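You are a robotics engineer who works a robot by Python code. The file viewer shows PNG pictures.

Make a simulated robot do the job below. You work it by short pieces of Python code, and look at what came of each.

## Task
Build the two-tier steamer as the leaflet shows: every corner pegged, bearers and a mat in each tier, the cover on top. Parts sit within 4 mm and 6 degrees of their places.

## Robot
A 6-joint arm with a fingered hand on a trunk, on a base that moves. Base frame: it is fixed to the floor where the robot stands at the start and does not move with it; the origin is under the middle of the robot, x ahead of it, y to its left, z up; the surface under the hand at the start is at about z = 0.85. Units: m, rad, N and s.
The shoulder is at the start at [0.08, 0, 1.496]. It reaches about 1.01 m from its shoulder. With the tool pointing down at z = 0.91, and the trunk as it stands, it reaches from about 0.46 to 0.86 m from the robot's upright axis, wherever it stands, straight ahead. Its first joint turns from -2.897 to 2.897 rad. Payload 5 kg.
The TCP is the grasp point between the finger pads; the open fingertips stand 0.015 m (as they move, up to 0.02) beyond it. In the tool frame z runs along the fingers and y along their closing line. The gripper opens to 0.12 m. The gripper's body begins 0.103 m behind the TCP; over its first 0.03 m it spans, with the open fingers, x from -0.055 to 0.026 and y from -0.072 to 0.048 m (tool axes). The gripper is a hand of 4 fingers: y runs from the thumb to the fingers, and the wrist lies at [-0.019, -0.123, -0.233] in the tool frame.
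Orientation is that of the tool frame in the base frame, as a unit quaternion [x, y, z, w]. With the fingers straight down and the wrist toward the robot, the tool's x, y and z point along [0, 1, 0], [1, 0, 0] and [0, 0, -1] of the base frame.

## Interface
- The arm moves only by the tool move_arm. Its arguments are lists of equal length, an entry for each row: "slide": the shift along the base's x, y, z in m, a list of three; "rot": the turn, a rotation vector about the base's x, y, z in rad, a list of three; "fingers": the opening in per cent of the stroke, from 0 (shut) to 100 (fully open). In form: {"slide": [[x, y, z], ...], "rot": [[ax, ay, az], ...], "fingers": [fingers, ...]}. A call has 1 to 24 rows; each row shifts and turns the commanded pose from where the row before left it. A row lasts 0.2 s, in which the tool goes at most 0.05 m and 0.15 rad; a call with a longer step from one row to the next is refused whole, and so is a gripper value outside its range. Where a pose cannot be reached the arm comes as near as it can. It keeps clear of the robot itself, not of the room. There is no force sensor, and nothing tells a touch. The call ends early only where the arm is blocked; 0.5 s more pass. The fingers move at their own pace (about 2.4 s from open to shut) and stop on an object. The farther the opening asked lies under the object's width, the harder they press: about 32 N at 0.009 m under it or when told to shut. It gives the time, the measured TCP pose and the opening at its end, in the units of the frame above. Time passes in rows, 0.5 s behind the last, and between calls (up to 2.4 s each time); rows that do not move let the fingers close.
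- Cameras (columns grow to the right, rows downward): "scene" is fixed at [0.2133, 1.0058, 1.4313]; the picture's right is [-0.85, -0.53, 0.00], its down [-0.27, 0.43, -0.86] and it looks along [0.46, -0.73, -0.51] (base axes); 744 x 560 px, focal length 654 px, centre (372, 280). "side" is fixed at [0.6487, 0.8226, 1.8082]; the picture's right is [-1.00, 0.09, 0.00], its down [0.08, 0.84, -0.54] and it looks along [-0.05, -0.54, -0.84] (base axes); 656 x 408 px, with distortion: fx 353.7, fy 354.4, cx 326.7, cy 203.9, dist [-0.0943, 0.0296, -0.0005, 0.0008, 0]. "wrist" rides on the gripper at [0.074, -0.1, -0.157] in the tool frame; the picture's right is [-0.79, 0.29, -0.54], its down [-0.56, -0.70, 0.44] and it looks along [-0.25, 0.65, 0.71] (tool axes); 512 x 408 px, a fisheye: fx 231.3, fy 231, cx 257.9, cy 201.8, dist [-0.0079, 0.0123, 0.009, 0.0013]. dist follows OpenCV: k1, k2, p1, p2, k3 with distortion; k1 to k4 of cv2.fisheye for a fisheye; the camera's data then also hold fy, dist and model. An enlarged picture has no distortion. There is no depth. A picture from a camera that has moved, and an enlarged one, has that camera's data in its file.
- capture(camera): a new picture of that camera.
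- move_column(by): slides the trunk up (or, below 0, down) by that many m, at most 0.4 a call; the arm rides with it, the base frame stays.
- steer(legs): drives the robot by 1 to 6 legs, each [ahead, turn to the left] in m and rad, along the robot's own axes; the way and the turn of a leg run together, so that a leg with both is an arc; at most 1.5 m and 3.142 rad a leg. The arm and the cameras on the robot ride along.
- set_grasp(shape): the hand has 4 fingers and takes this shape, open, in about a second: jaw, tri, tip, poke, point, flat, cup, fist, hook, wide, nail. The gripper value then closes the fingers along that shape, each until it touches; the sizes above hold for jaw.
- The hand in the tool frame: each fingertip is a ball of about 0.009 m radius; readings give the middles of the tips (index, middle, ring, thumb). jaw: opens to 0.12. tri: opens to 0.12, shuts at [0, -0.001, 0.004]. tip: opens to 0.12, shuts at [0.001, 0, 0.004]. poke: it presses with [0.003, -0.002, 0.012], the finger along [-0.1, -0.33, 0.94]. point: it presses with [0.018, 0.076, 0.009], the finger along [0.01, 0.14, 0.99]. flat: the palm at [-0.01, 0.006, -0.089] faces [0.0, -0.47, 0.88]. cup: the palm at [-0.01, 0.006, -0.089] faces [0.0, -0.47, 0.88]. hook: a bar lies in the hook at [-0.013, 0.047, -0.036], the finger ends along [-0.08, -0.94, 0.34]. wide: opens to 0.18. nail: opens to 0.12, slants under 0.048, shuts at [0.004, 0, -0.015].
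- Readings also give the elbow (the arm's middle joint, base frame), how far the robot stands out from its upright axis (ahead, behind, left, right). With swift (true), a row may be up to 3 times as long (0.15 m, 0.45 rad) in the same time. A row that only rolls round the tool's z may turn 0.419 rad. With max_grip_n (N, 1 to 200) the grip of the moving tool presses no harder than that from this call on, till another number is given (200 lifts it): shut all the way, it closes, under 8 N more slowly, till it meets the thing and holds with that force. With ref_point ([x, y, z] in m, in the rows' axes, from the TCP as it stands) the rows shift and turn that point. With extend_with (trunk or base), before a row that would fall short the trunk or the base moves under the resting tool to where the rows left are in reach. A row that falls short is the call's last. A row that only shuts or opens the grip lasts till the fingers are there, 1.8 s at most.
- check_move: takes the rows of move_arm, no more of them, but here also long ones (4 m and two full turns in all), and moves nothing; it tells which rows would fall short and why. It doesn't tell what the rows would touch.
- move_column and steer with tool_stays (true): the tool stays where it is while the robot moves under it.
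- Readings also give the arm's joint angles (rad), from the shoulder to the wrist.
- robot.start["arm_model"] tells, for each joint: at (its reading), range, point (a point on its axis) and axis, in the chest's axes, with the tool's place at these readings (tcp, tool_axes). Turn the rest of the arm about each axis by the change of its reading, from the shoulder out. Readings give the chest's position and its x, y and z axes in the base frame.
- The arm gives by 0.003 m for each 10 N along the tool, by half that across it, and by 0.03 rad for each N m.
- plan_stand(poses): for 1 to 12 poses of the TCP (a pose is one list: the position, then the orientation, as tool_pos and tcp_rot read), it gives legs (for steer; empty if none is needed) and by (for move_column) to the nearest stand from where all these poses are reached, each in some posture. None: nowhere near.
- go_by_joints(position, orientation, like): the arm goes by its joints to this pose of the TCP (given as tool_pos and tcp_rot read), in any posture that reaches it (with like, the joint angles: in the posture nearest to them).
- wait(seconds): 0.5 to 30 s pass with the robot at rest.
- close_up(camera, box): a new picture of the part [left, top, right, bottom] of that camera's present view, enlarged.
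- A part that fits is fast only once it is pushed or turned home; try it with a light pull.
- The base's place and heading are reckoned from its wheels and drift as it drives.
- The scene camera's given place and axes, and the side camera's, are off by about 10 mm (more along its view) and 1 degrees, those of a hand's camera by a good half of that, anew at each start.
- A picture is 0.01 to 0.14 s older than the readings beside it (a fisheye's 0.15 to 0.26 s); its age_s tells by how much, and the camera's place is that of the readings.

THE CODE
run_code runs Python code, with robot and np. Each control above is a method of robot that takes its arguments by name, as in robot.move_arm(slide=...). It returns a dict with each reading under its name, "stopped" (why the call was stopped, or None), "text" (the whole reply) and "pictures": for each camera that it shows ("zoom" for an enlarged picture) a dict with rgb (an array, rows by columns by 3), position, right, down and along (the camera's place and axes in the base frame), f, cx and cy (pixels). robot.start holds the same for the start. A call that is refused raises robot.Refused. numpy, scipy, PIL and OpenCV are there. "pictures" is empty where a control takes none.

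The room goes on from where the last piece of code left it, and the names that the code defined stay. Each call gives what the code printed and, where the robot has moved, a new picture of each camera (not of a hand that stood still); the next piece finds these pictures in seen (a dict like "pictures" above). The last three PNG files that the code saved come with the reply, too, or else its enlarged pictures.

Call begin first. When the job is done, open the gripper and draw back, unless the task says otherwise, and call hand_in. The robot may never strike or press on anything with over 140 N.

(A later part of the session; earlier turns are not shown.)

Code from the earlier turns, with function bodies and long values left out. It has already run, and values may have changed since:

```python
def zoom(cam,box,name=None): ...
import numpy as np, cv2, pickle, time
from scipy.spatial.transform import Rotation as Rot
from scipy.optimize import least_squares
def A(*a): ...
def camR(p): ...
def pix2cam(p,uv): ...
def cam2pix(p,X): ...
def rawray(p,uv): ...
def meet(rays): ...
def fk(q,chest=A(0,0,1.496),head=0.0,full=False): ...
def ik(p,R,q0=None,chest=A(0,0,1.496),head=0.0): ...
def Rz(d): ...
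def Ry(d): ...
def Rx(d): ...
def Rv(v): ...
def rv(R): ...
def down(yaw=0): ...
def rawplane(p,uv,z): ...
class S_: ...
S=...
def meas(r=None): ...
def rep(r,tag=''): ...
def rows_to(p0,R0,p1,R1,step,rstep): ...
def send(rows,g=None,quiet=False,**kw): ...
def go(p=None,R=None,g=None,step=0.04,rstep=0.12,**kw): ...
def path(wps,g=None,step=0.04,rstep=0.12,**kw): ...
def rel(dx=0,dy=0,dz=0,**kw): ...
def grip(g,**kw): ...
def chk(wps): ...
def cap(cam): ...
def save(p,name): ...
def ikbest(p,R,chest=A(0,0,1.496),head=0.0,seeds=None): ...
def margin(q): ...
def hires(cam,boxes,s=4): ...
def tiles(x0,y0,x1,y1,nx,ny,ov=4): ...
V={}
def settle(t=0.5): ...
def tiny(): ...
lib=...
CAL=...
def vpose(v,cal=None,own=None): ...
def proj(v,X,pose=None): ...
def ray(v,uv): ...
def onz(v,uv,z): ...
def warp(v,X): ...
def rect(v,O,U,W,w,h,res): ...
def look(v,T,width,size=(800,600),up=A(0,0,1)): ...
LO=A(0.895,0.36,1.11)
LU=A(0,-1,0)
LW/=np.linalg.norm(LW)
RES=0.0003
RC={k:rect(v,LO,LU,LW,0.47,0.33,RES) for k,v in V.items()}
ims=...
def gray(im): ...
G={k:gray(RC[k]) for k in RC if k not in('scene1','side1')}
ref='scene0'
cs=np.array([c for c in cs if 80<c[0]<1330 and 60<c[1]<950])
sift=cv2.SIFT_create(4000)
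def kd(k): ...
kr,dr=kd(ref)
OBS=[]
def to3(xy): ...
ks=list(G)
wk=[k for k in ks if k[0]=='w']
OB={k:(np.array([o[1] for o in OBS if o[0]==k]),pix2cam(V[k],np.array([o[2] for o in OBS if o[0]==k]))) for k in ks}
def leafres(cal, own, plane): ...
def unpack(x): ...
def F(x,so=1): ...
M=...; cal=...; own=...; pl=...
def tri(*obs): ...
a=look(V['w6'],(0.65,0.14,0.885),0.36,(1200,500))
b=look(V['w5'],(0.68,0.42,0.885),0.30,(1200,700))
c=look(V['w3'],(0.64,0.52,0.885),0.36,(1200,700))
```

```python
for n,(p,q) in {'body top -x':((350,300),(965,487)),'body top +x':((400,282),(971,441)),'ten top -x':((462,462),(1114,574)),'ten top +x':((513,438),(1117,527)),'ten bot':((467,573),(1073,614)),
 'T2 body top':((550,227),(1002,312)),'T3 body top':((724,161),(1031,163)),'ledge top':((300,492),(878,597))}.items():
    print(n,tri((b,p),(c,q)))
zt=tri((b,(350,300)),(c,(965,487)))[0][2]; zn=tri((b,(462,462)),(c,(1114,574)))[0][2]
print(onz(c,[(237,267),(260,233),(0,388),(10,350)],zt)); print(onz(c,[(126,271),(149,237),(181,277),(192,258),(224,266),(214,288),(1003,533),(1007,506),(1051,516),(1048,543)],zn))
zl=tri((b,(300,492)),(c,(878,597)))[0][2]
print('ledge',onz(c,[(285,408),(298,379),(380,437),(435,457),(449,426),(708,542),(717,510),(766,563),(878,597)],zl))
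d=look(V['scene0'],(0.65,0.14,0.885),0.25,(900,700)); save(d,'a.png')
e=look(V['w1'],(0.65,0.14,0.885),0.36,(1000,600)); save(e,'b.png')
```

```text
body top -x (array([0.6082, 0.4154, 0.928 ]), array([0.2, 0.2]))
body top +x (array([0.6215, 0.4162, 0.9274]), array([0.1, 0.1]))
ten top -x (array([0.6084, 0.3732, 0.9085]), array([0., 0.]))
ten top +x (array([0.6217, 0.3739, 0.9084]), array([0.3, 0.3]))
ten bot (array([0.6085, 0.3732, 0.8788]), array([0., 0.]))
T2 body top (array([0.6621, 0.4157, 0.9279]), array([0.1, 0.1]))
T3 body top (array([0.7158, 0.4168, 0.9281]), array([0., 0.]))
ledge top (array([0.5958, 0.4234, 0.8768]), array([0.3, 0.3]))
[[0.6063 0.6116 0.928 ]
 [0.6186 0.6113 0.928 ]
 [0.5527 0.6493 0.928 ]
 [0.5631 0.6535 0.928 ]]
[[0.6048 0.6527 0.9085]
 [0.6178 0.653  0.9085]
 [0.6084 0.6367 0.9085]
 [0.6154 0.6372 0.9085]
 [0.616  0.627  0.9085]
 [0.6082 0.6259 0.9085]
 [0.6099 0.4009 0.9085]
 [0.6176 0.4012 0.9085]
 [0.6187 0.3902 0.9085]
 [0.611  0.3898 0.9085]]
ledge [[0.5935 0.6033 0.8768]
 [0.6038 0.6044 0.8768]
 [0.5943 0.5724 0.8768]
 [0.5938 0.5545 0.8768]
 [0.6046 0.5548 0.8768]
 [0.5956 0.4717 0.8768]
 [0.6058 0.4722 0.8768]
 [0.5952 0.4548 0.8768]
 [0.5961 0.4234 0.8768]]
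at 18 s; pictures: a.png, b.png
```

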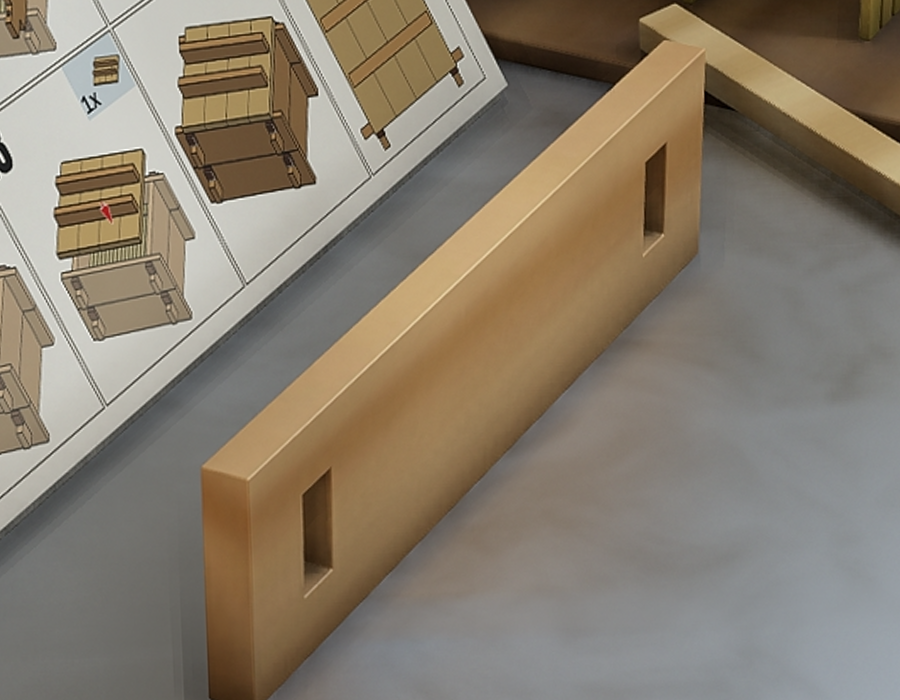

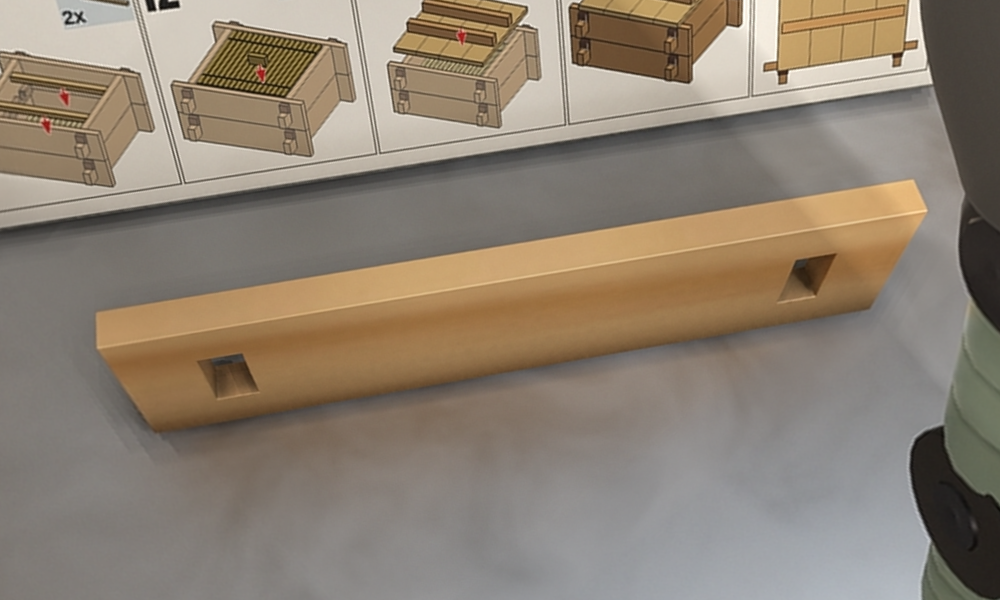

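```python
for p,q in [((248,479),(97,348)),((202,467),(96,312)),((706,49),(927,211)),((667,40),(914,180)),((697,254),(869,309)),((302,492),(197,360)),((331,466),(243,354)),((304,598),(215,399)),((646,162),(796,259)),((667,142),(836,253)),((664,234),(816,296))]:
    print(tri((d,p),(e,q)))
lib = r'''
from scipy.ndimage import gaussian_filter1d
# part frames: x along the length, y through the thickness, z up, origin at the middle of the body
if 'D' not in globals():
    D=dict(ML=0.27,H=0.07,T=0.014,Ms=0.105,Mw=0.017,Mh=0.033,BL=0.196,TL=0.042,Th=0.030,TT=0.014,hx=0.0205,hl=0.011,hw=0.008,
       Lw=0.012,Lh=0.019,LL=0.18,nx=0.05,nw=0.018,nd=0.01,Bl=0.19,Bw=0.014,Bh=0.01)
def box_edges(lo,hi):
    c=[lo,hi]; E=[]
    for a in range(3):
        b,g=[i for i in range(3) if i!=a]
        for i in (0,1):
            for j in (0,1):
                p=np.zeros(3);q=np.zeros(3); p[a]=lo[a];q[a]=hi[a]; p[b]=q[b]=c[i][b]; p[g]=q[g]=c[j][g]; E.append((p,q))
    return E
def loop(P): return [(A(*P[i]),A(*P[(i+1)%len(P)])) for i in range(len(P))]
def model(kind,d):
    H=d['H']/2; t=d['T']/2
    if kind=='M':
        L=d['ML']/2; s=d['Ms']; w=d['Mw']/2; h=d['Mh']/2
        E=box_edges(A(-L,-t,-H),A(L,t,H))
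        for sx in (-s,s):
            for y in (-t,t): E+=loop([(sx-w,y,-h),(sx+w,y,-h),(sx+w,y,h),(sx-w,y,h)])
        B=[(A(-L,-t,-H),A(L,t,-h)),(A(-L,-t,h),A(L,t,H)),(A(-L,-t,-H),A(-s-w,t,H)),(A(-s+w,-t,-H),A(s-w,t,H)),(A(s+w,-t,-H),A(L,t,H))]
    elif kind=='T':   # ledge on +y
        b=d['BL']/2; e=b+d['TL']; h=d['Th']/2; u=d['TT']/2
        E=[]
        for y in (-1,1):
            E+=[(A(-b,y*t,H),A(b,y*t,H)),(A(-b,y*t,-H),A(b,y*t,-H))]
            for s in (-1,1):
                for z in (-1,1):
                    E+=[(A(s*b,y*t,z*H),A(s*b,y*t,z*h)),(A(s*b,y*u,z*h),A(s*e,y*u,z*h))]
                E+=[(A(s*e,y*u,-h),A(s*e,y*u,h))]
        for s in (-1,1):
            for z in (-1,1): E+=[(A(s*b,-t,z*H),A(s*b,t,z*H)),(A(s*e,-u,z*h),A(s*e,u,z*h))]
            x0=s*(b+d['hx']); l=d['hl']/2; w=d['hw']/2
            E+=loop([(x0-l,-w,h),(x0+l,-w,h),(x0+l,w,h),(x0-l,w,h)])
        B=[(A(-b,-t,-H),A(b,t,H)),(A(-e,-u,-h),A(e,u,h))]
        l=d['LL']/2; n=d['nx']; w=d['nw']/2; zt=-H+d['Lh']; yo=t+d['Lw']
        for x0,x1 in ((-l,-n-w),(-n+w,n-w),(n+w,l)):
            B.append((A(x0,t,-H),A(x1,yo,zt)))
        B.append((A(-l,t,-H),A(l,yo,zt-d['nd'])))
    elif kind=='Tl':  # only the ledge
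        l=d['LL']/2; n=d['nx']; w=d['nw']/2; zt=-H+d['Lh']; yo=t+d['Lw']; E=[];B=[]
        for x0,x1 in ((-l,-n-w),(-n+w,n-w),(n+w,l)): E+=loop([(x0,t,zt),(x1,t,zt),(x1,yo,zt),(x0,yo,zt)])
        for s in (-1,1): E+=[(A(s*n-w,yo,zt-d['nd']),A(s*n+w,yo,zt-d['nd']))]
    elif kind=='B':
        h=A(d['Bl'],d['Bw'],d['Bh'])/2; E=box_edges(-h,h); B=[(-h,h)]
    else:
        B=EXTRA[kind](d); E=[]
        for lo,hi in B: E+=box_edges(lo,hi)
    return np.array(E),B
if 'EXTRA' not in globals(): EXTRA={}
if 'W' not in globals(): W={}   # name -> [kind,p,R]
def occluded(o,X,objs,d,extra=()):
    occ=np.zeros(len(X),bool)
    for n,(kind,p,R) in objs.items():
        ol=(o-p)@R; dl=(X-p)@R-ol; dl=np.where(np.abs(dl)<1e-12,1e-12,dl)
        for lo,hi in model(kind,d)[1]:
            t0=(lo+2.5e-4-ol)/dl; t1=(hi-2.5e-4-ol)/dl
            a=np.minimum(t0,t1).max(1); b=np.maximum(t0,t1).min(1)
            occ|=(a<b)&(a<1-1e-5)&(b>0)
    return occ
def samples(kind,d,ds=0.004):
    E=model(kind,d)[0]; ei=[];tt=[]
    for i,(a,b) in enumerate(E):
        L=np.linalg.norm(b-a); n=max(2,int(L/ds)) if L<0.08 else max(20,int(L/ds/2))
        m=min(0.3,0.002/L)
        ei+=[i]*n; tt+=list(np.linspace(m,1-m,n))
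    return np.array(ei),np.array(tt)
def handmask(v):
    m=v.get('_hm')
    if m is None:
        im=v['rgb'].astype(np.int16); r,g,b=im[...,0],im[...,1],im[...,2]
        m=((g>r+4)&(g>b+3))
        m=cv2.morphologyEx(m.astype(np.uint8),cv2.MORPH_OPEN,np.ones((5,5),np.uint8))
        if 'mask' in v: m|=(~v['mask']).astype(np.uint8)
        m=v['_hm']=cv2.dilate(m,np.ones((17,17),np.uint8))
    return m
def measure(v,name,objs,d,rng,pose=None,minc=5.0):
    kind,p,R=objs[name]; E=model(kind,d)[0]; ei,tt=samples(kind,d)
    pose=pose or vpose(v); o,Rc=pose
    Xl=E[ei,0]+(E[ei,1]-E[ei,0])*tt[:,None]; dl=E[ei,1]-E[ei,0]; dl/=np.linalg.norm(dl,axis=1,keepdims=True)
    X=Xl@R.T+p; dw=dl@R.T
    vr=X-o; dist=np.linalg.norm(vr,axis=1); vr/=dist[:,None]
    nw=np.cross(vr,dw); sn=np.linalg.norm(nw,axis=1); nw/=np.maximum(sn,1e-9)[:,None]
    uv=proj(v,X,pose); h,w=v['rgb'].shape[:2]
    ok=(sn>0.25)&(uv[:,0]>3)&(uv[:,1]>3)&(uv[:,0]<w-3)&(uv[:,1]<h-3)&((vr@Rc[:,2])>0.1)
    ok[ok]&=handmask(v)[uv[ok,1].astype(int),uv[ok,0].astype(int)]==0
    ok&=~occluded(o,X,objs,d)
    if 'occ' in v: ok&=~v['occ'](o,X)
    if not ok.any(): return None
    ei,tt,X,dw,nw,dist=ei[ok],tt[ok],X[ok],dw[ok],nw[ok],dist[ok]
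    st=0.0001; pad=10; K=int(rng/st)+pad; ss=np.arange(-K,K+1)*st; prof=0
    for a in np.linspace(-0.0012,0.0012,5):
        P=X[:,None]+a*dw[:,None]+ss[None,:,None]*nw[:,None]
        q=proj(v,P.reshape(-1,3),pose).astype(np.float32).reshape(len(X),-1,2)-0.5
        prof=prof+cv2.remap(v['rgb'],q[...,0],q[...,1],cv2.INTER_LINEAR).astype(np.float32)/5
    g=np.linalg.norm(gaussian_filter1d(prof,2.2,axis=1,order=1),axis=2)*5.5
    gw=g*np.exp(-0.5*(ss/(rng*0.8))**2)[None]
    pk=np.zeros_like(g,bool); pk[:,1:-1]=(g[:,1:-1]>=g[:,:-2])&(g[:,1:-1]>=g[:,2:]); pk[:,:pad]=False; pk[:,-pad:]=False
    j=(gw*pk).argmax(1); i=np.arange(len(X)); c=g[i,j]; ok=pk[i,j]&(c>minc); j=np.clip(j,1,2*K-1)
    den=g[i,j-1]-2*g[i,j]+g[i,j+1]; off=ss[j]+st*np.clip(0.5*(g[i,j-1]-g[i,j+1])/np.where(np.abs(den)<1e-9,-1e-9,den),-1,1)
    Xm=X+off[:,None]*nw
    rc=(Xm-o)@Rc; rc/=np.linalg.norm(rc,axis=1,keepdims=True)
    nc=np.cross(rc,dw@Rc); nc/=np.linalg.norm(nc,axis=1,keepdims=True)
    wt=np.clip(c/30,0.2,1)
    return dict(ei=ei[ok],tt=tt[ok],nc=nc[ok],wt=wt[ok],uv=proj(v,Xm[ok],pose) if ok.any() else np.zeros((0,2)),n0=len(X))
def fit(views,free,objs=None,dims=(),cams=(),own=(),anchors=(),rngs=(0.003,0.0015,0.0008,0.0006),own_sig=(0.0015,0.0008),verbose=True,prior=None,link=None):
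    """free: name -> dof string of x y z (shift) a b c (turn), world axes.  link: name -> leader"""
    objs=W if objs is None else objs; link=link or {}
    names=list(free)+list(anchors)+list(link); idx={'x':3,'y':4,'z':5,'a':0,'b':1,'c':2}
    for rng in rngs:
        MS=[]
        for vi,v in enumerate(views):
            for n in names:
                m=measure(v,n,objs,D,rng)
                if m is not None and len(m['ei'])>2: MS.append((vi,n,m))
        def un(x):
            k=0; ob={n:objs[n] for n in names}
            for n,dof in free.items():
                e=np.zeros(6)
                for ch in dof: e[idx[ch]]=x[k]; k+=1
                Re=Rv(e[:3]); ob[n]=[objs[n][0],objs[n][1]+e[3:],Re@objs[n][2]]
                for f,l in link.items():
                    if l==n: ob[f]=[objs[f][0],ob[n][1]+Re@(objs[f][1]-objs[n][1]),Re@objs[f][2]]
            dd=dict(D)
            for n in dims: dd[n]=D[n]+x[k]; k+=1
            cal=dict(CAL)
            for n in cams: cal[n]=CAL[n]+x[k:k+6]; k+=6
            ow={}
            for vi in own:
                e=views[vi].get('own'); ow[vi]=(np.zeros(6) if e is None else e)+x[k:k+6]; k+=6
            return ob,dd,cal,ow
        nf=sum(len(s) for s in free.values())+len(dims); N=nf+6*len(cams)+6*len(own)
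        def raw(x):
            ob,dd,cal,ow=un(x); ps=[vpose(v,cal,ow.get(i)) for i,v in enumerate(views)]; Es={k:model(k,dd)[0] for k in set(ob[n][0] for n in names)}; out=[]
            for vi,n,m in MS:
                kind,p,R=ob[n]; E=Es[kind]; X=(E[m['ei'],0]+(E[m['ei'],1]-E[m['ei'],0])*m['tt'][:,None])@R.T+p
                out.append((((X-ps[vi][0])@ps[vi][1])*m['nc']).sum(1))
            return out,cal,ow
        wt=np.concatenate([m['wt'] for _,_,m in MS]); sc=max(rng/4,0.00018)
        def rest(x,cal,ow):
            out=[x[:nf]/0.01]
            for vi in own: out.append(ow[vi]/np.repeat(own_sig,3))
            if cams: out.append(x[nf:nf+6*len(cams)]/0.01)
            if prior: out.append(prior(*un(x)))
            return np.concatenate(out)
        x=np.zeros(N)
        def both(x):
            r,cal,ow=raw(x); return np.concatenate(r),rest(x,cal,ow)
        r0,e0=both(x); J=np.zeros((len(r0),N)); Je=np.zeros((len(e0),N))
        for i in range(N):
            dx=np.zeros(N); dx[i]=1e-6; r1,e1=both(dx); J[:,i]=(r1-r0)/1e-6; Je[:,i]=(e1-e0)/1e-6
        for it in range(25):
            r=r0+J@x; w2=wt/(1+(r/sc)**2)/0.0005**2
            Hh=J.T@(J*w2[:,None])+Je.T@Je
            x=-np.linalg.solve(Hh,J.T@(w2*r0)+Je.T@e0)
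        ob,dd,cal,ow=un(x)
        for n in list(free)+list(link): objs[n]=ob[n]
        D.update(dd); CAL.update(cal)
        for vi in own: views[vi]['own']=ow[vi]
    rs=raw(np.zeros(N))[0]; sd=np.sqrt(np.diag(np.linalg.inv(Hh)))
    if verbose:
        k=0
        for n in names:
            s=' '.join('%s:%d/%d' % (views[vi]['cam'][:2],(np.abs(r)<0.0003).sum(),m['n0']) for (vi,nn,m),r in zip(MS,rs) if nn==n)
            nd=len(free.get(n,'')); 
            if n in free or verbose>1: print(pstr(n,objs),'|',s,'| sd',np.round(sd[k:k+nd]*1000,1))
            k+=nd
        if dims: print({n:round(D[n]*1000,2) for n in dims})
        if verbose>1 or len(own)<4:
            for vi in own: print('own',vi,np.round(np.degrees(views[vi]['own'][:3]),2),np.round(views[vi]['own'][3:]*1000,2))
    return MS,rs
def ypr(R): return Rot.from_matrix(R).as_euler('ZYX',degrees=True)
def pstr(n,objs=None):
    k,p,R=(objs or W)[n]; return '%s p(mm) %s ypr %s'%(n,np.round(p*1000,1),np.round(ypr(R),2))
def overlay(v,T,width,size=(900,600),objs=None,names=None,up=A(0,0,1),col=(0,255,255)):
    objs=W if objs is None else objs; l=look(v,T,width,size,up); im=l['rgb'].copy(); o=l['position']
    for n in (objs if names is None else names):
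        kind,p,R=objs[n]; E=model(kind,D)[0]
        X=np.concatenate([a+(b-a)*np.linspace(0,1,max(2,int(np.linalg.norm(b-a)/(width/size[0]*7))))[:,None] for a,b in E])@R.T+p
        X=X[~occluded(o,X,objs,D)]; X=X[(X-o)@l['along']>0.01]
        if len(X)==0: continue
        for u in proj(l,X):
            if 0<=u[0]<size[0] and 0<=u[1]<size[1]: cv2.circle(im,(int((u[0]-.5)*16),int((u[1]-.5)*16)),14,col,-1,cv2.LINE_AA,4)
    l['clean']=l['rgb']; l['rgb']=im; return l
'''
open('lib5.py','w').write(lib); exec(lib)
```

```text
(array([0.6372, 0.2728, 0.9182]), array([0., 0.]))
(array([0.6504, 0.273 , 0.9182]), array([0.1, 0.1]))
(array([ 0.6395, -0.0062,  0.9184]), array([0.1, 0.1]))
(array([ 0.6525, -0.0064,  0.9184]), array([0.1, 0.1]))
(array([ 0.6404, -0.0068,  0.848 ]), array([0., 0.]))
(array([0.6375, 0.2455, 0.8995]), array([0.1, 0.1]))
(array([0.6374, 0.2303, 0.8991]), array([0.2, 0.2]))
(array([0.6374, 0.2463, 0.8681]), array([0.2, 0.2]))
(array([0.6394, 0.0358, 0.8993]), array([0.2, 0.2]))
(array([0.6393, 0.0211, 0.8994]), array([0.2, 0.2]))
(array([0.6396, 0.0204, 0.868 ]), array([0.1, 0.1]))
at 18 s; pictures: none, as the robot has not moved
```

```python
D.update(ML=0.279,H=0.070,T=0.0133,Ms=0.1048,Mw=0.015,Mh=0.0312,BL=0.196,TL=0.042,Th=0.030,TT=0.0133,hx=0.020,hl=0.011,hw=0.0075,Lw=0.012,Lh=0.019)
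W.clear()
W['M1']=['M',A(0.645,0.1333,0.8833),Rz(90.45)]
W['T1']=['T',A(0.6135,0.5135,0.893),Rz(90.8)]
W['T2']=['T',A(0.6675,0.514,0.893),Rz(90.8)]
W['T3']=['T',A(0.721,0.515,0.893),Rz(90.8)]
W['M4']=['M',A(0.5595,0.513,0.893),Rz(90.8)]
W['M3']=['M',A(0.5057,0.5122,0.893),Rz(90.8)]
W['M2']=['M',A(0.452,0.5115,0.893),Rz(90.8)]
X=onz(b,(1058,61),0.9183); print(X)
X2=onz(V['scene0'],(118*4,366*4),0.9183); print(X2)
W['T4']=['T',X+A(0.0055,0.098,-0.035),Rz(-89.2)]
save(overlay(V['scene0'],(0.65,0.52,0.89),0.5,(1200,800)),'a.png')
save(overlay(V['w2'],(0.65,0.52,0.89),0.55,(1200,800)),'b.png')
```

```text
[0.8438 0.4217 0.9183]
[0.8337 0.6161 0.9183]
at 18 s; pictures: a.png, b.png
```

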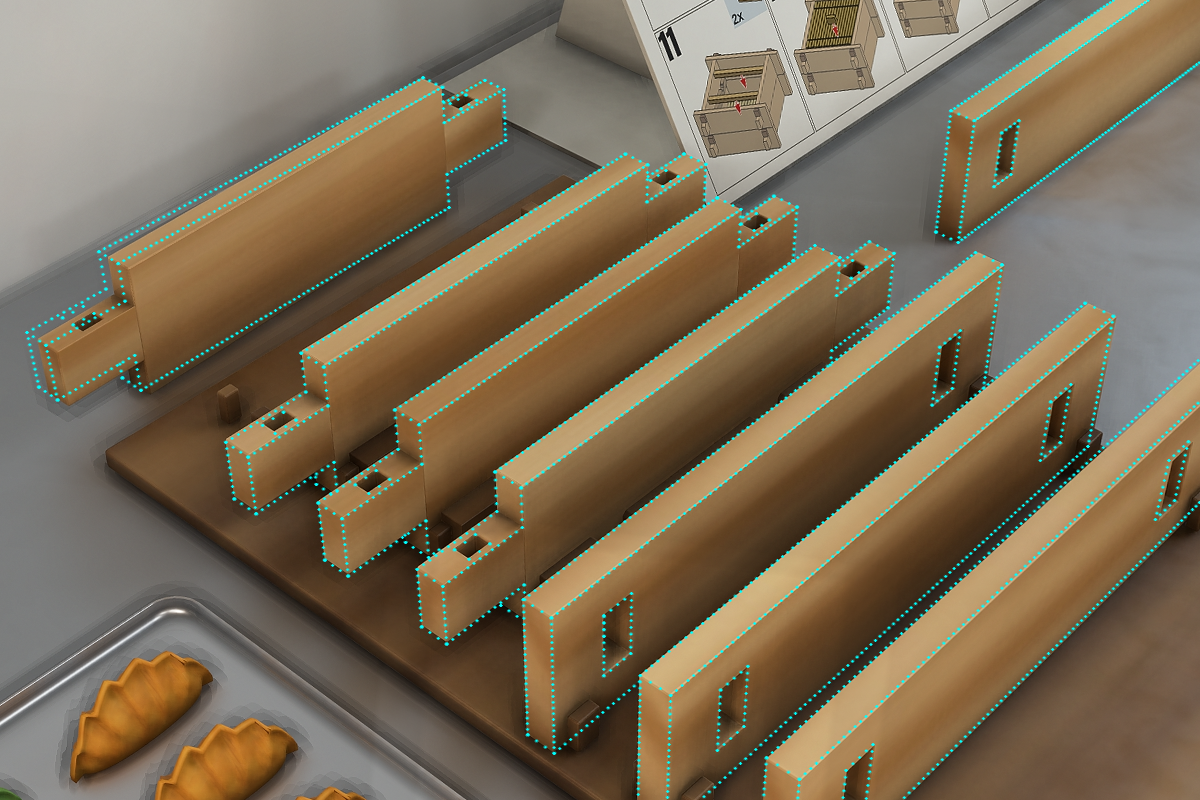

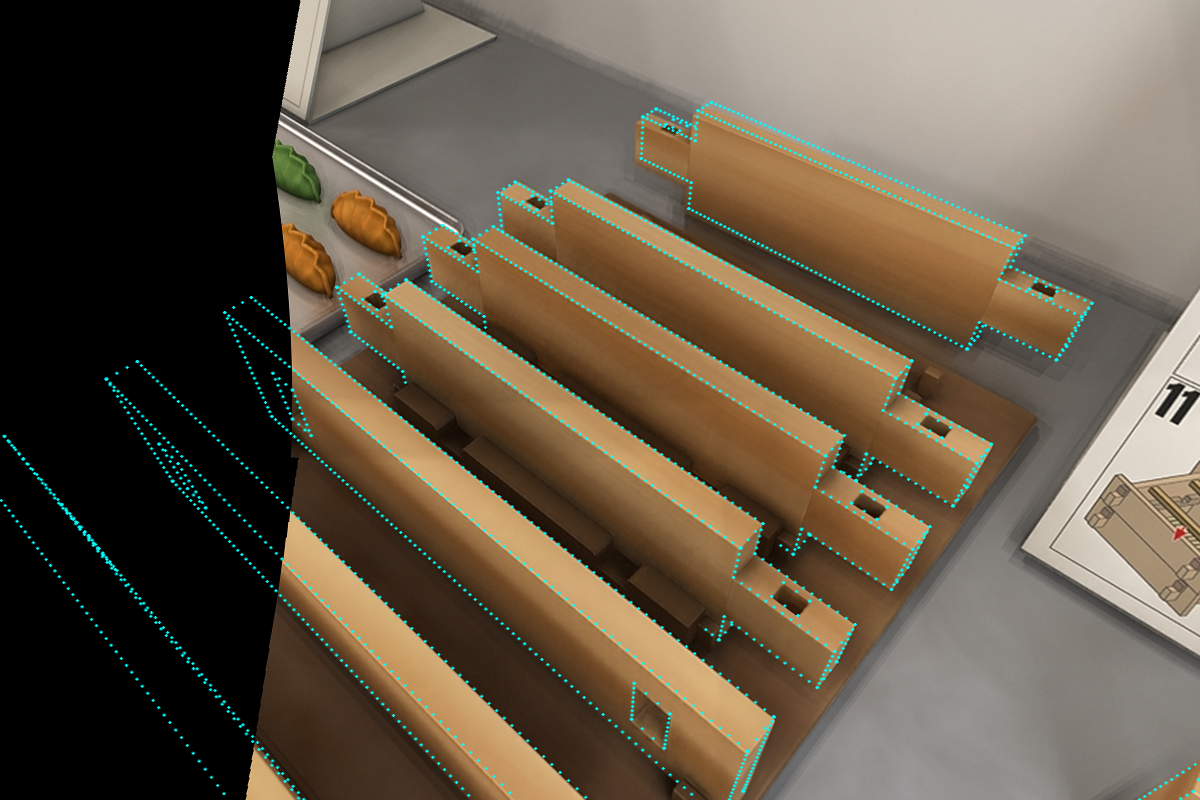

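```python
W['T4']=['T',A(0.845,0.519,0.8833),Rz(-87.1)]
vk=['w1','w2','w3','w4','w5','w6','w7','w8','scene0','side0']; vs=[V[k] for k in vk]
D.update(lp0=pl[0],lp1=pl[1],lp2=pl[2])
def pri(ob,dd,cal,ow):
    r,M=leafres(cal,{vk[i]:ow[i] for i in ow},A(dd['lp0'],dd['lp1'],dd['lp2']))
    return np.concatenate([r[k].ravel() for k in ks])/0.0002
t=time.time()
fit(vs,{n:'xyzabc' for n in W},rngs=(0.003,0.002),verbose=False)
MS,rs=fit(vs,{n:'xyzabc' for n in W},dims=['ML','H','T','Ms','Mw','Mh','BL','TL','Th','TT','hx','hl','hw','lp0','lp1','lp2'],cams=['wrist','scene','side'],own=range(8),prior=pri,rngs=(0.002,0.001,0.0007,0.0005),own_sig=(0.001,0.0005),verbose=2)
print(time.time()-t)
for k in CAL: print(k,np.degrees(CAL[k][:3]),CAL[k][3:]*1000)
r=np.concatenate(rs); print(np.percentile(np.abs(r),[50,80,95])*1000)
tiny()
```

```text
M1 p(mm) [644.9 133.6 884.2] ypr [90.62  0.01 -0.08] | wr:187/189 wr:140/205 wr:169/175 wr:123/144 wr:127/189 wr:179/189 wr:198/207 wr:120/133 sc:200/202 si:112/206 | sd [0.5 0.5 1.1 0.8 1.2 1.1]
T1 p(mm) [612.9 513.5 894.1] ypr [90.61  0.02 -0.18] | wr:102/114 wr:161/174 wr:155/163 wr:150/169 wr:146/164 wr:126/141 sc:162/174 si:165/178 | sd [0.6 0.6 1.1 0.8 1.4 1.1]
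T2 p(mm) [667.  514.1 894.1] ypr [90.61  0.02 -0.32] | wr:151/174 wr:162/178 wr:159/163 wr:131/173 wr:139/161 wr:143/159 sc:169/177 si:159/182 | sd [0.6 0.6 1.1 0.8 1.4 1.1]
T3 p(mm) [721.  514.6 894. ] ypr [90.59  0.04 -0.31] | wr:147/175 wr:154/168 wr:154/155 wr:97/142 wr:141/160 wr:16/21 wr:26/33 wr:95/114 sc:150/163 si:137/155 | sd [0.7 0.7 1.1 0.8 1.7 1.1]
M4 p(mm) [558.8 513.  894.1] ypr [90.61 -0.   -0.02] | wr:92/102 wr:125/155 wr:151/182 wr:149/194 wr:136/190 wr:106/134 sc:165/176 si:134/155 | sd [0.6 0.6 1.1 1.  1.3 1.1]
M3 p(mm) [504.8 512.4 894.1] ypr [90.62 -0.04  0.02] | wr:68/74 wr:71/79 wr:158/168 wr:168/197 wr:156/192 wr:95/106 sc:188/202 si:134/171 | sd [0.6 0.6 1.1 1.1 1.1 1.1]
M2 p(mm) [450.7 511.8 894.2] ypr [90.61 -0.02 -0.06] | wr:14/14 wr:47/53 wr:145/170 wr:191/196 wr:159/193 wr:77/82 sc:189/202 si:164/202 | sd [0.6 0.6 1.1 1.1 1.  1. ]
T4 p(mm) [846.2 520.  883.9] ypr [-87.28  -0.02   0.57] | wr:173/206 wr:174/207 wr:100/141 wr:84/170 wr:149/205 wr:74/82 wr:40/108 wr:68/89 sc:192/206 si:154/203 | sd [0.7 0.7 1.1 0.8 1.8 1.1]
{'ML': np.float64(279.51), 'H': np.float64(69.38), 'T': np.float64(13.79), 'Ms': np.float64(105.01), 'Mw': np.float64(15.25), 'Mh': np.float64(31.94), 'BL': np.float64(195.34), 'TL': np.float64(41.96), 'Th': np.float64(29.59), 'TT': np.float64(13.99), 'hx': np.float64(20.24), 'hl': np.float64(11.18), 'hw': np.float64(7.31), 'lp0': np.float64(-28.25), 'lp1': np.float64(10.43), 'lp2': np.float64(-9.88)}
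own 0 [-0.05  0.1  -0.04] [ 0.37 -1.02  1.58]
own 1 [-0.02  0.02 -0.03] [-0.24 -0.08 -0.05]
own 2 [ 0.06 -0.06 -0.01] [ 0.24 -0.36 -1.11]
own 3 [-0.02 -0.03  0.1 ] [-0.95  0.01 -0.27]
own 4 [ 0.04 -0.02 -0.05] [ 1.11  0.02 -0.02]
own 5 [ 0.03 -0.06 -0.08] [ 0.14  0.19 -0.13]
own 6 [ 0.05 -0.01  0.06] [-0.74  0.34  0.21]
own 7 [-0.02  0.05  0.07] [ 0.07  0.9  -0.22]
22.738889932632446
wrist [ 0.5439  0.2747 -0.134 ] [-1.939  -1.5995  3.6061]
scene [ 0.3705 -0.1089 -0.0897] [ 11.3767  -0.7327 -21.7519]
side [ 0.139  -0.2019  0.0907] [1.6795 3.2768 0.7868]
virt [0. 0. 0.] [0. 0. 0.]
[0.0793 0.1812 0.3755]
at 18 s; pictures: t.png
```

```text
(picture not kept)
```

```python
a=look(V['w7'],(0.405,-0.26,0.885),0.30,(1200,500),up=A(-1,0,0)); save(a,'a.png')
b=look(V['scene1'],(0.42,-0.22,0.885),0.22,(1000,700)); save(b,'b.png')
c=look(V['scene1'],(0.70,-0.24,0.95),0.30,(900,900)); save(c,'c.png')
```

```text
at 18 s; pictures: a.png, b.png, c.png
```

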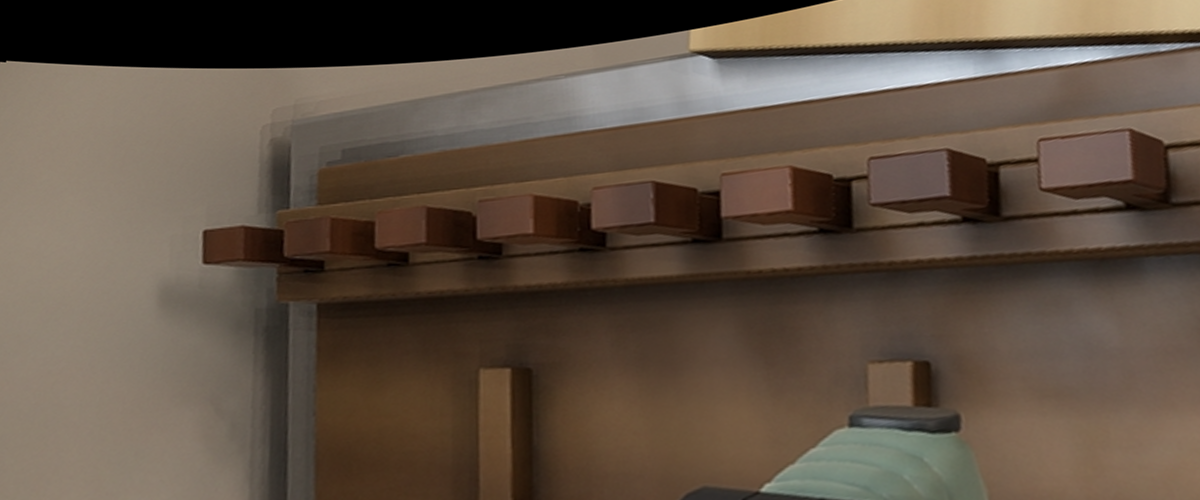

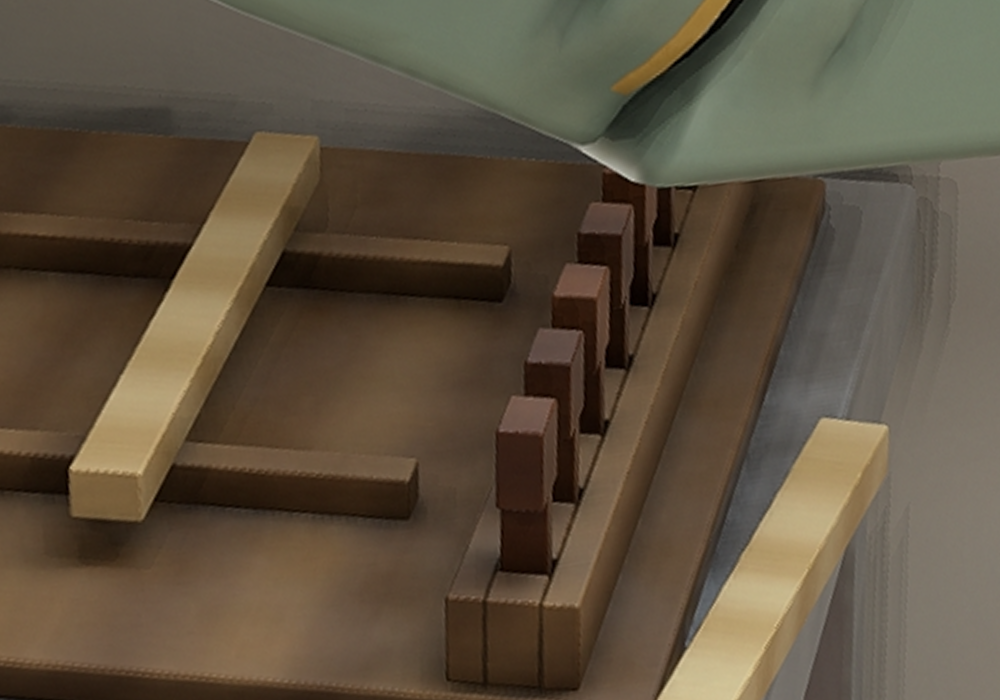

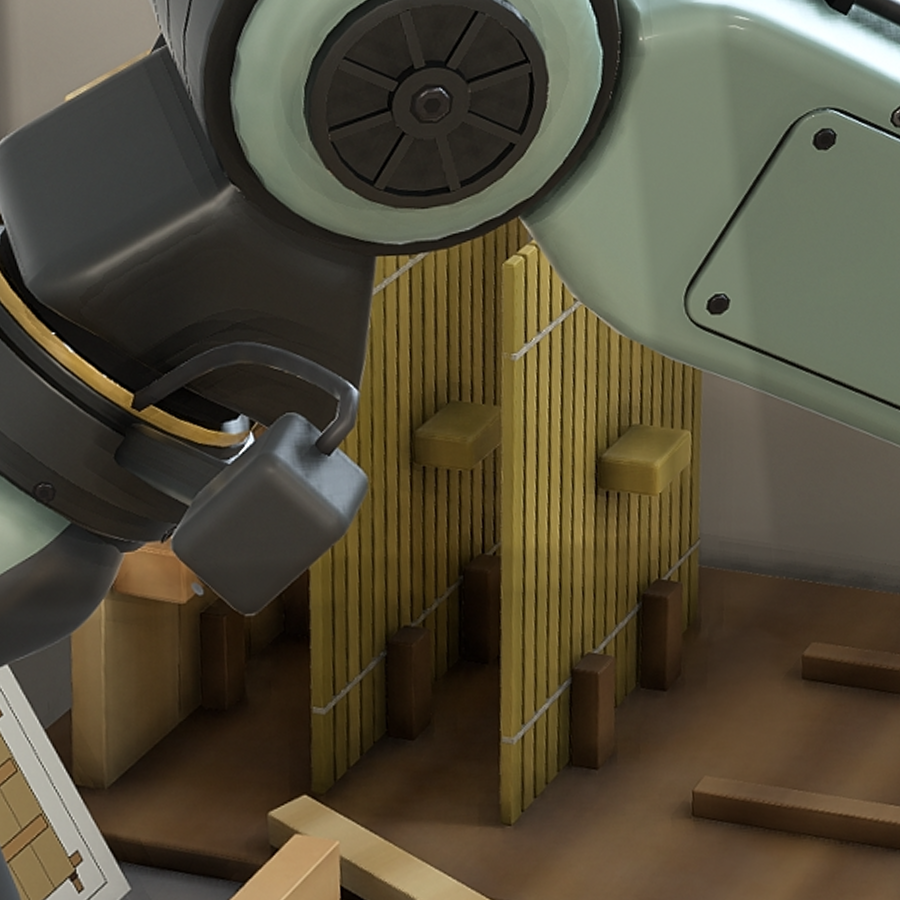

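```python
pickle.dump(dict(CAL=CAL,D=D,W=W),open('state.pkl','wb'))
go((0.55,0.22,1.0),down(10)); settle()
def camtool(v):
    # true tool pose from a located wrist view
    o,R=vpose(v); return o-R@HE_R.T@HE_p, R@HE_R.T
# hand-eye from the stored views (given camera pose vs tool reading)
Hs=[]
for k in vk[:8]:
    v=V[k]; o,R=vpose(v,own=np.zeros(6)); p,Rt=v['tool']; Hs.append(np.r_[Rt.T@(o-p),rv(Rt.T@R)])
Hs=np.array(Hs); print(Hs.std(0)); HE_p=Hs[:,:3].mean(0); HE_R=Rv(Hs[:,3:].mean(0)); print(HE_p)
def loc(show=True):
    v=hires('wrist',[[30,40,200,230],[100,150,270,320]])
    fit([v],{},anchors=list(W),own=[0],own_sig=(0.005,0.003),rngs=(0.003,0.001,0.0006),verbose=False)
    p,R=camtool(v); pm,Rm=meas()
    if show: print('cmd',np.round(S.p*1000,1),'true-cmd',np.round((p-S.p)*1000,2),np.round(np.degrees(rv(R@S.R.T)),2),' read-cmd',np.round((pm-S.p)*1000,2),np.round(np.degrees(rv(Rm@S.R.T)),2), S.last['joint angles'])
    return v
loc()
for d in [(0,0,0),(0,0,0),(0,.5,0),(0,.5,0),(0,.5,0),(0,-.5,0),(0,-.5,0),(0,-.5,0),(0,0,-.5),(0,0,-.5),(0,0,.5),(0,0,.5),(2,0,0),(2,0,0),(-2,0,0)]:
    go(S.p+A(*d)/1000,quiet=True); settle(); v=loc()
tiny()
```

```text
t=19.2 p [0.5482 0.2149 0.9999] err mm [-1.8 -5.1 -0.1] rot err deg [-0.24 -0.1  -0.34] w 0.1197 
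[0.0007 0.0005 0.0006 0.0021 0.0011 0.0011]
[ 0.0754 -0.0974 -0.1541]
cmd [ 550.  220. 1000.] true-cmd [-0.81 -5.11 -0.62] [ 0.03 -0.11 -0.36]  read-cmd [-1.5 -3.6 -1.5] [-0.    0.   -0.34] [-0.463, 0.099, 0.0, 1.998, -0.176, -1.473, 0.255]
cmd [ 550.  220. 1000.] true-cmd [-0.91 -4.62 -0.62] [ 0.01 -0.12 -0.35]  read-cmd [-1.5 -4.  -1.5] [-0.    0.   -0.34] [-0.463, 0.099, 0.0, 1.998, -0.176, -1.473, 0.255]
cmd [ 550.  220. 1000.] true-cmd [-0.87 -4.81 -0.65] [ 0.02 -0.11 -0.35]  read-cmd [-1.5 -3.9 -1.5] [-0.    0.   -0.34] [-0.463, 0.099, 0.0, 1.998, -0.176, -1.473, 0.255]
cmd [ 550.   220.5 1000. ] true-cmd [-0.9  -5.27 -0.6 ] [ 0.02 -0.11 -0.35]  read-cmd [-1.5 -4.4 -1.5] [-0.    0.   -0.34] [-0.463, 0.099, 0.0, 1.998, -0.176, -1.473, 0.255]
cmd [ 550.  221. 1000.] true-cmd [-1.24 -4.07  0.22] [ 0.02 -0.11 -0.35]  read-cmd [-1.1 -4.2 -0.9] [-0.    0.   -0.34] [-0.468, 0.103, 0.0, 1.998, -0.18, -1.477, 0.258]
cmd [ 550.   221.5 1000. ] true-cmd [-0.93 -3.16 -0.94] [ 0.01 -0.12 -0.35]  read-cmd [ 0.2 -2.6 -0.1] [-0.    0.   -0.34] [-0.469, 0.103, 0.0, 1.993, -0.182, -1.473, 0.262]
cmd [ 550.  221. 1000.] true-cmd [-0.92 -2.67 -0.94] [ 0.02 -0.11 -0.35]  read-cmd [ 0.2 -2.1 -0.1] [-0.    0.   -0.34] [-0.469, 0.103, 0.0, 1.993, -0.182, -1.473, 0.262]
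cmd [ 550.   220.5 1000. ] true-cmd [-0.33 -3.   -1.09] [ 0.03 -0.12 -0.35]  read-cmd [-0.  -2.9 -2. ] [-0.    0.   -0.34] [-0.468, 0.103, 0.0, 1.993, -0.18, -1.471, 0.26]
cmd [ 550.  220. 1000.] true-cmd [-1.18 -2.98 -0.02] [ 0.02 -0.11 -0.35]  read-cmd [ 0.1 -3.1  0.1] [-0.    0.   -0.34] [-0.468, 0.101, 0.0, 1.997, -0.18, -1.475, 0.258]
cmd [550.  220.  999.5] true-cmd [-1.14 -2.96  0.45] [ 0.01 -0.11 -0.36]  read-cmd [ 0.2 -3.1  0.7] [-0.    0.   -0.34] [-0.468, 0.103, 0.0, 1.997, -0.18, -1.475, 0.258]
cmd [550. 220. 999.] true-cmd [-0.52 -3.73 -0.17] [ 0.02 -0.11 -0.35]  read-cmd [ 0.9 -3.6  0.7] [-0.    0.   -0.34] [-0.464, 0.101, 0.0, 1.995, -0.178, -1.471, 0.257]
cmd [550.  220.  999.5] true-cmd [-1.06 -2.87  0.23] [ 0.02 -0.11 -0.35]  read-cmd [-0.3 -3.   0.2] [-0.    0.   -0.34] [-0.468, 0.103, 0.0, 1.997, -0.18, -1.475, 0.258]
cmd [ 550.  220. 1000.] true-cmd [-1.01 -2.82  0.64] [ 0.02 -0.12 -0.35]  read-cmd [-0.9 -2.8  1.4] [-0.    0.   -0.34] [-0.468, 0.103, 0.0, 1.998, -0.18, -1.477, 0.258]
cmd [ 552.  220. 1000.] true-cmd [-0.76 -3.24  0.43] [ 0.02 -0.1  -0.35]  read-cmd [-1.  -3.5  1.7] [-0.    0.   -0.34] [-0.464, 0.106, 0.0, 1.993, -0.176, -1.475, 0.255]
cmd [ 554.  220. 1000.] true-cmd [-0.47 -2.97  0.34] [ 0.03 -0.11 -0.34]  read-cmd [-0.4 -3.9  0.5] [-0.    0.   -0.34] [-0.463, 0.112, 0.0, 1.986, -0.176, -1.473, 0.255]
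cmd [ 552.  220. 1000.] true-cmd [-0.56 -3.13 -0.86] [ 0.03 -0.12 -0.34]  read-cmd [-0.7 -2.9 -0.9] [-0.    0.   -0.34] [-0.464, 0.106, 0.0, 1.99, -0.178, -1.471, 0.257]
at 34 s; pictures: scene, wrist, side, t.png
```

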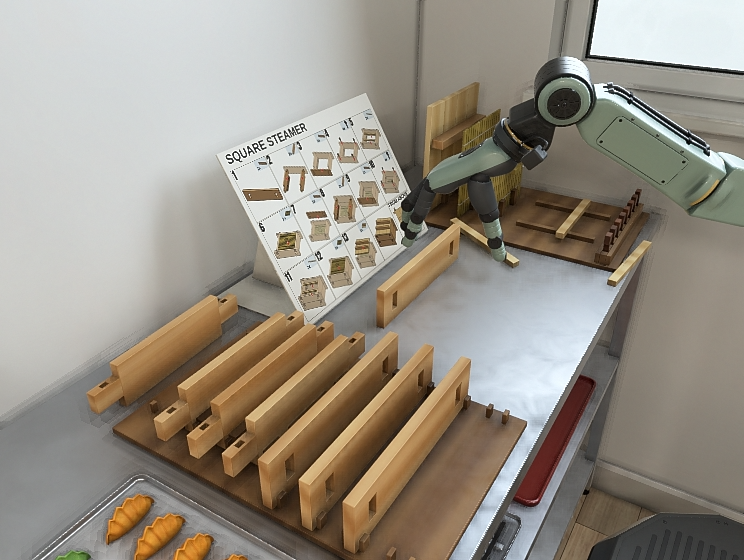

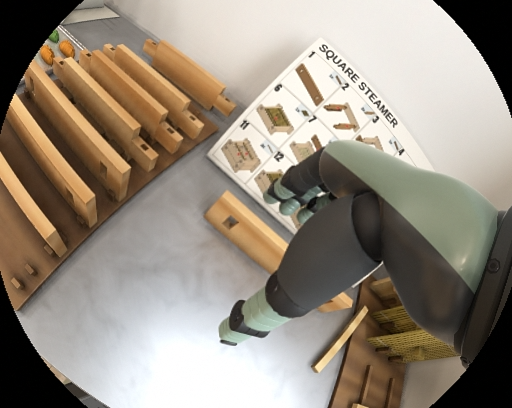

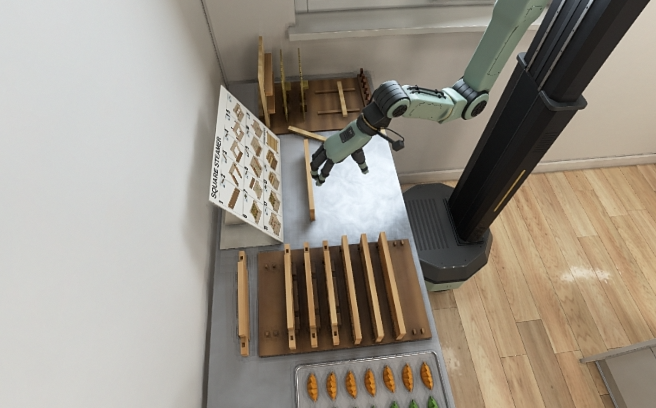

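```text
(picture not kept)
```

```python
def loc(show=True):
    v=hires('wrist',[[30,60,260,290]],s=3)
    fit([v],{},anchors=list(W),own=[0],own_sig=(0.005,0.003),rngs=(0.003,0.001,0.0006),verbose=False)
    p,R=camtool(v); pm,Rm=meas()
    if show: print('cmd',np.round(S.p*1000,1),'true-cmd',np.round((p-S.p)*1000,2),np.round(np.degrees(rv(R@S.R.T)),2),' read-true',np.round((pm-p)*1000,2))
    return v
print('2 mm steps, one call each')
for i in range(6): rel(0.002,quiet=True); settle(); loc()
print('10 mm in 10 rows')
for s_ in (-1,1,-1,1): rel(0.01*s_,step=0.001,quiet=True); settle(); loc()
print('10 mm in 24 rows')
for s_ in (-1,1,-1,1): rel(0.01*s_,step=0.01/24,quiet=True); settle(); loc()
print('10 mm in 1 row')
for s_ in (-1,1,-1,1): rel(0.01*s_,quiet=True); settle(); loc()
print('40 mm in 1 row')
for s_ in (-1,1,-1,1): rel(0.04*s_,quiet=True); settle(); loc()
print('wait only')
for i in range(3): settle(2); loc()
tiny()
```

```text
2 mm steps, one call each
cmd [ 554.  220. 1000.] true-cmd [-0.58 -2.83 -0.47] [ 0.03 -0.15 -0.34]  read-true [ 0.28 -0.17  0.17]
cmd [ 556.  220. 1000.] true-cmd [-0.9  -1.7  -0.33] [ 0.01 -0.15 -0.35]  read-true [-0.    0.   -0.37]
cmd [ 558.  220. 1000.] true-cmd [-0.58 -2.11 -0.48] [ 0.03 -0.14 -0.34]  read-true [ 1.18 -0.19 -0.52]
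cmd [ 560.  220. 1000.] true-cmd [-0.62 -2.12 -0.6 ] [ 0.02 -0.11 -0.33]  read-true [-0.58  0.22 -0.5 ]
cmd [ 562.  220. 1000.] true-cmd [-0.46 -1.9   0.18] [ 0.03 -0.12 -0.34]  read-true [-0.34  0.3  -0.38]
cmd [ 564.  220. 1000.] true-cmd [-0.22 -1.5   0.04] [ 0.   -0.13 -0.35]  read-true [0.72 0.1  0.46]
10 mm in 10 rows
cmd [ 554.  220. 1000.] true-cmd [-0.2  -1.2  -0.42] [ 0.03 -0.14 -0.34]  read-true [ 0.5  -0.8   0.12]
cmd [ 564.  220. 1000.] true-cmd [-1.16 -1.74 -0.69] [ 0.03 -0.11 -0.34]  read-true [ 1.16 -0.16 -0.21]
cmd [ 554.  220. 1000.] true-cmd [-0.85 -1.56 -0.87] [ 0.02 -0.13 -0.35]  read-true [-0.25  0.76  0.47]
cmd [ 564.  220. 1000.] true-cmd [-1.11 -1.24 -0.77] [ 0.02 -0.13 -0.34]  read-true [-0.49  0.74 -0.13]
10 mm in 24 rows
cmd [ 554.  220. 1000.] true-cmd [-0.44 -1.92 -0.54] [ 0.02 -0.15 -0.34]  read-true [ 0.24 -0.28  0.94]
cmd [ 564.  220. 1000.] true-cmd [-0.69 -1.49 -0.1 ] [ 0.01 -0.13 -0.35]  read-true [ 0.39 -1.01  0.4 ]
cmd [ 554.  220. 1000.] true-cmd [-0.09 -1.77 -0.48] [ 0.02 -0.14 -0.34]  read-true [-0.31 -0.23  1.08]
cmd [ 564.  220. 1000.] true-cmd [ 0.17 -1.71 -0.41] [ 0.02 -0.12 -0.34]  read-true [-1.17  0.11  0.71]
10 mm in 1 row
cmd [ 554.  220. 1000.] true-cmd [-1.42 -1.92 -0.39] [ 0.02 -0.13 -0.35]  read-true [ 1.02  0.62 -0.11]
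cmd [ 564.  220. 1000.] true-cmd [-1.55 -2.69 -1.34] [ 0.02 -0.12 -0.34]  read-true [-0.45 -1.01  1.04]
cmd [ 554.  220. 1000.] true-cmd [-0.94 -2.38 -0.64] [ 0.02 -0.13 -0.35]  read-true [ 0.54 -0.72  0.44]
cmd [ 564.  220. 1000.] true-cmd [-1.15 -1.03  0.75] [ 0.02 -0.14 -0.34]  read-true [ 1.05 -0.17 -1.55]
40 mm in 1 row
cmd [ 524.  220. 1000.] true-cmd [-1.88 -4.54 -0.56] [ 0.03 -0.14 -0.34]  read-true [ 0.18  0.44 -0.74]
cmd [ 564.  220. 1000.] true-cmd [ 1.17 -4.83 -4.79] [ 0.02 -0.1  -0.34]  read-true [-0.37 -0.47 -0.01]
cmd [ 524.  220. 1000.] true-cmd [ 3.34 -5.08 -2.09] [ 0.02 -0.11 -0.34]  read-true [-1.34  0.18  0.29]
cmd [ 564.  220. 1000.] true-cmd [ 2.61 -1.4   0.52] [ 0.01 -0.1  -0.34]  read-true [ 1.09 -0.6  -0.02]
wait only
cmd [ 564.  220. 1000.] true-cmd [ 1.96 -1.66  0.95] [ 0.02 -0.14 -0.34]  read-true [0.04 0.26 1.35]
cmd [ 564.  220. 1000.] true-cmd [ 1.95 -1.62  0.95] [ 0.01 -0.14 -0.34]  read-true [0.05 0.22 1.35]
cmd [ 564.  220. 1000.] true-cmd [ 1.98 -1.64  0.95] [ 0.01 -0.13 -0.34]  read-true [0.02 0.24 1.35]
at 90 s; pictures: scene, wrist, side, t.png
```

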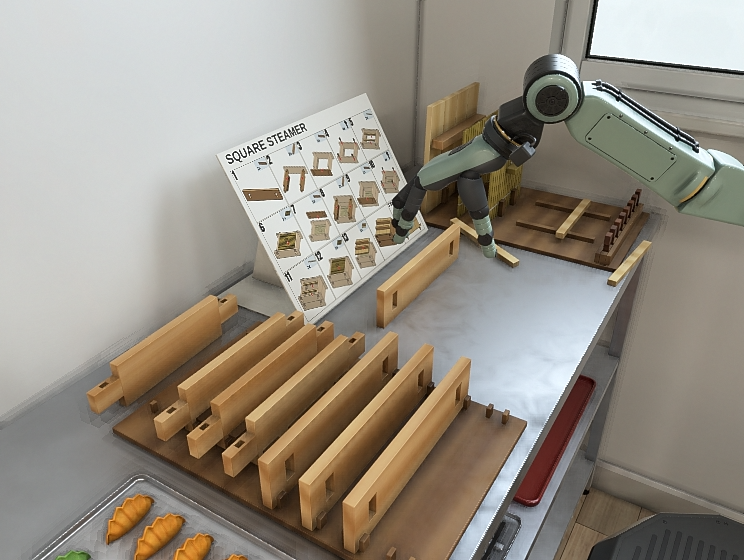

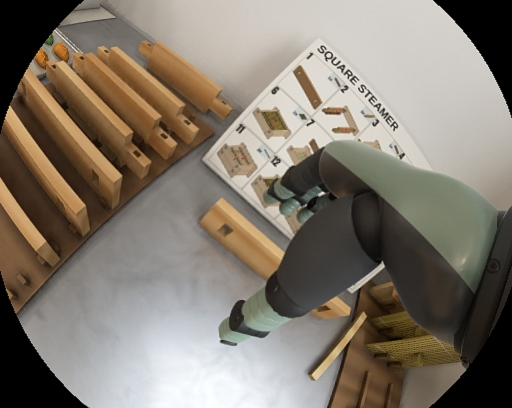

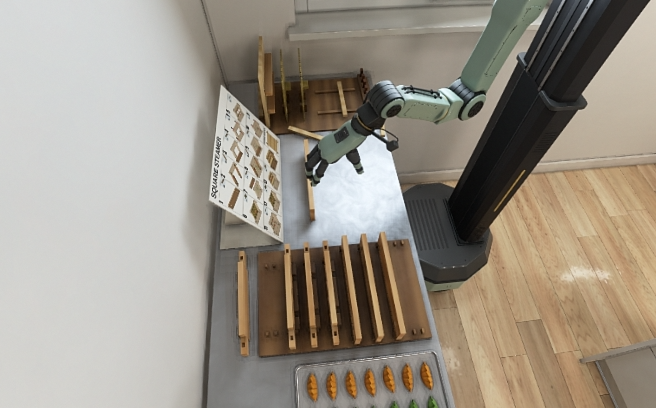

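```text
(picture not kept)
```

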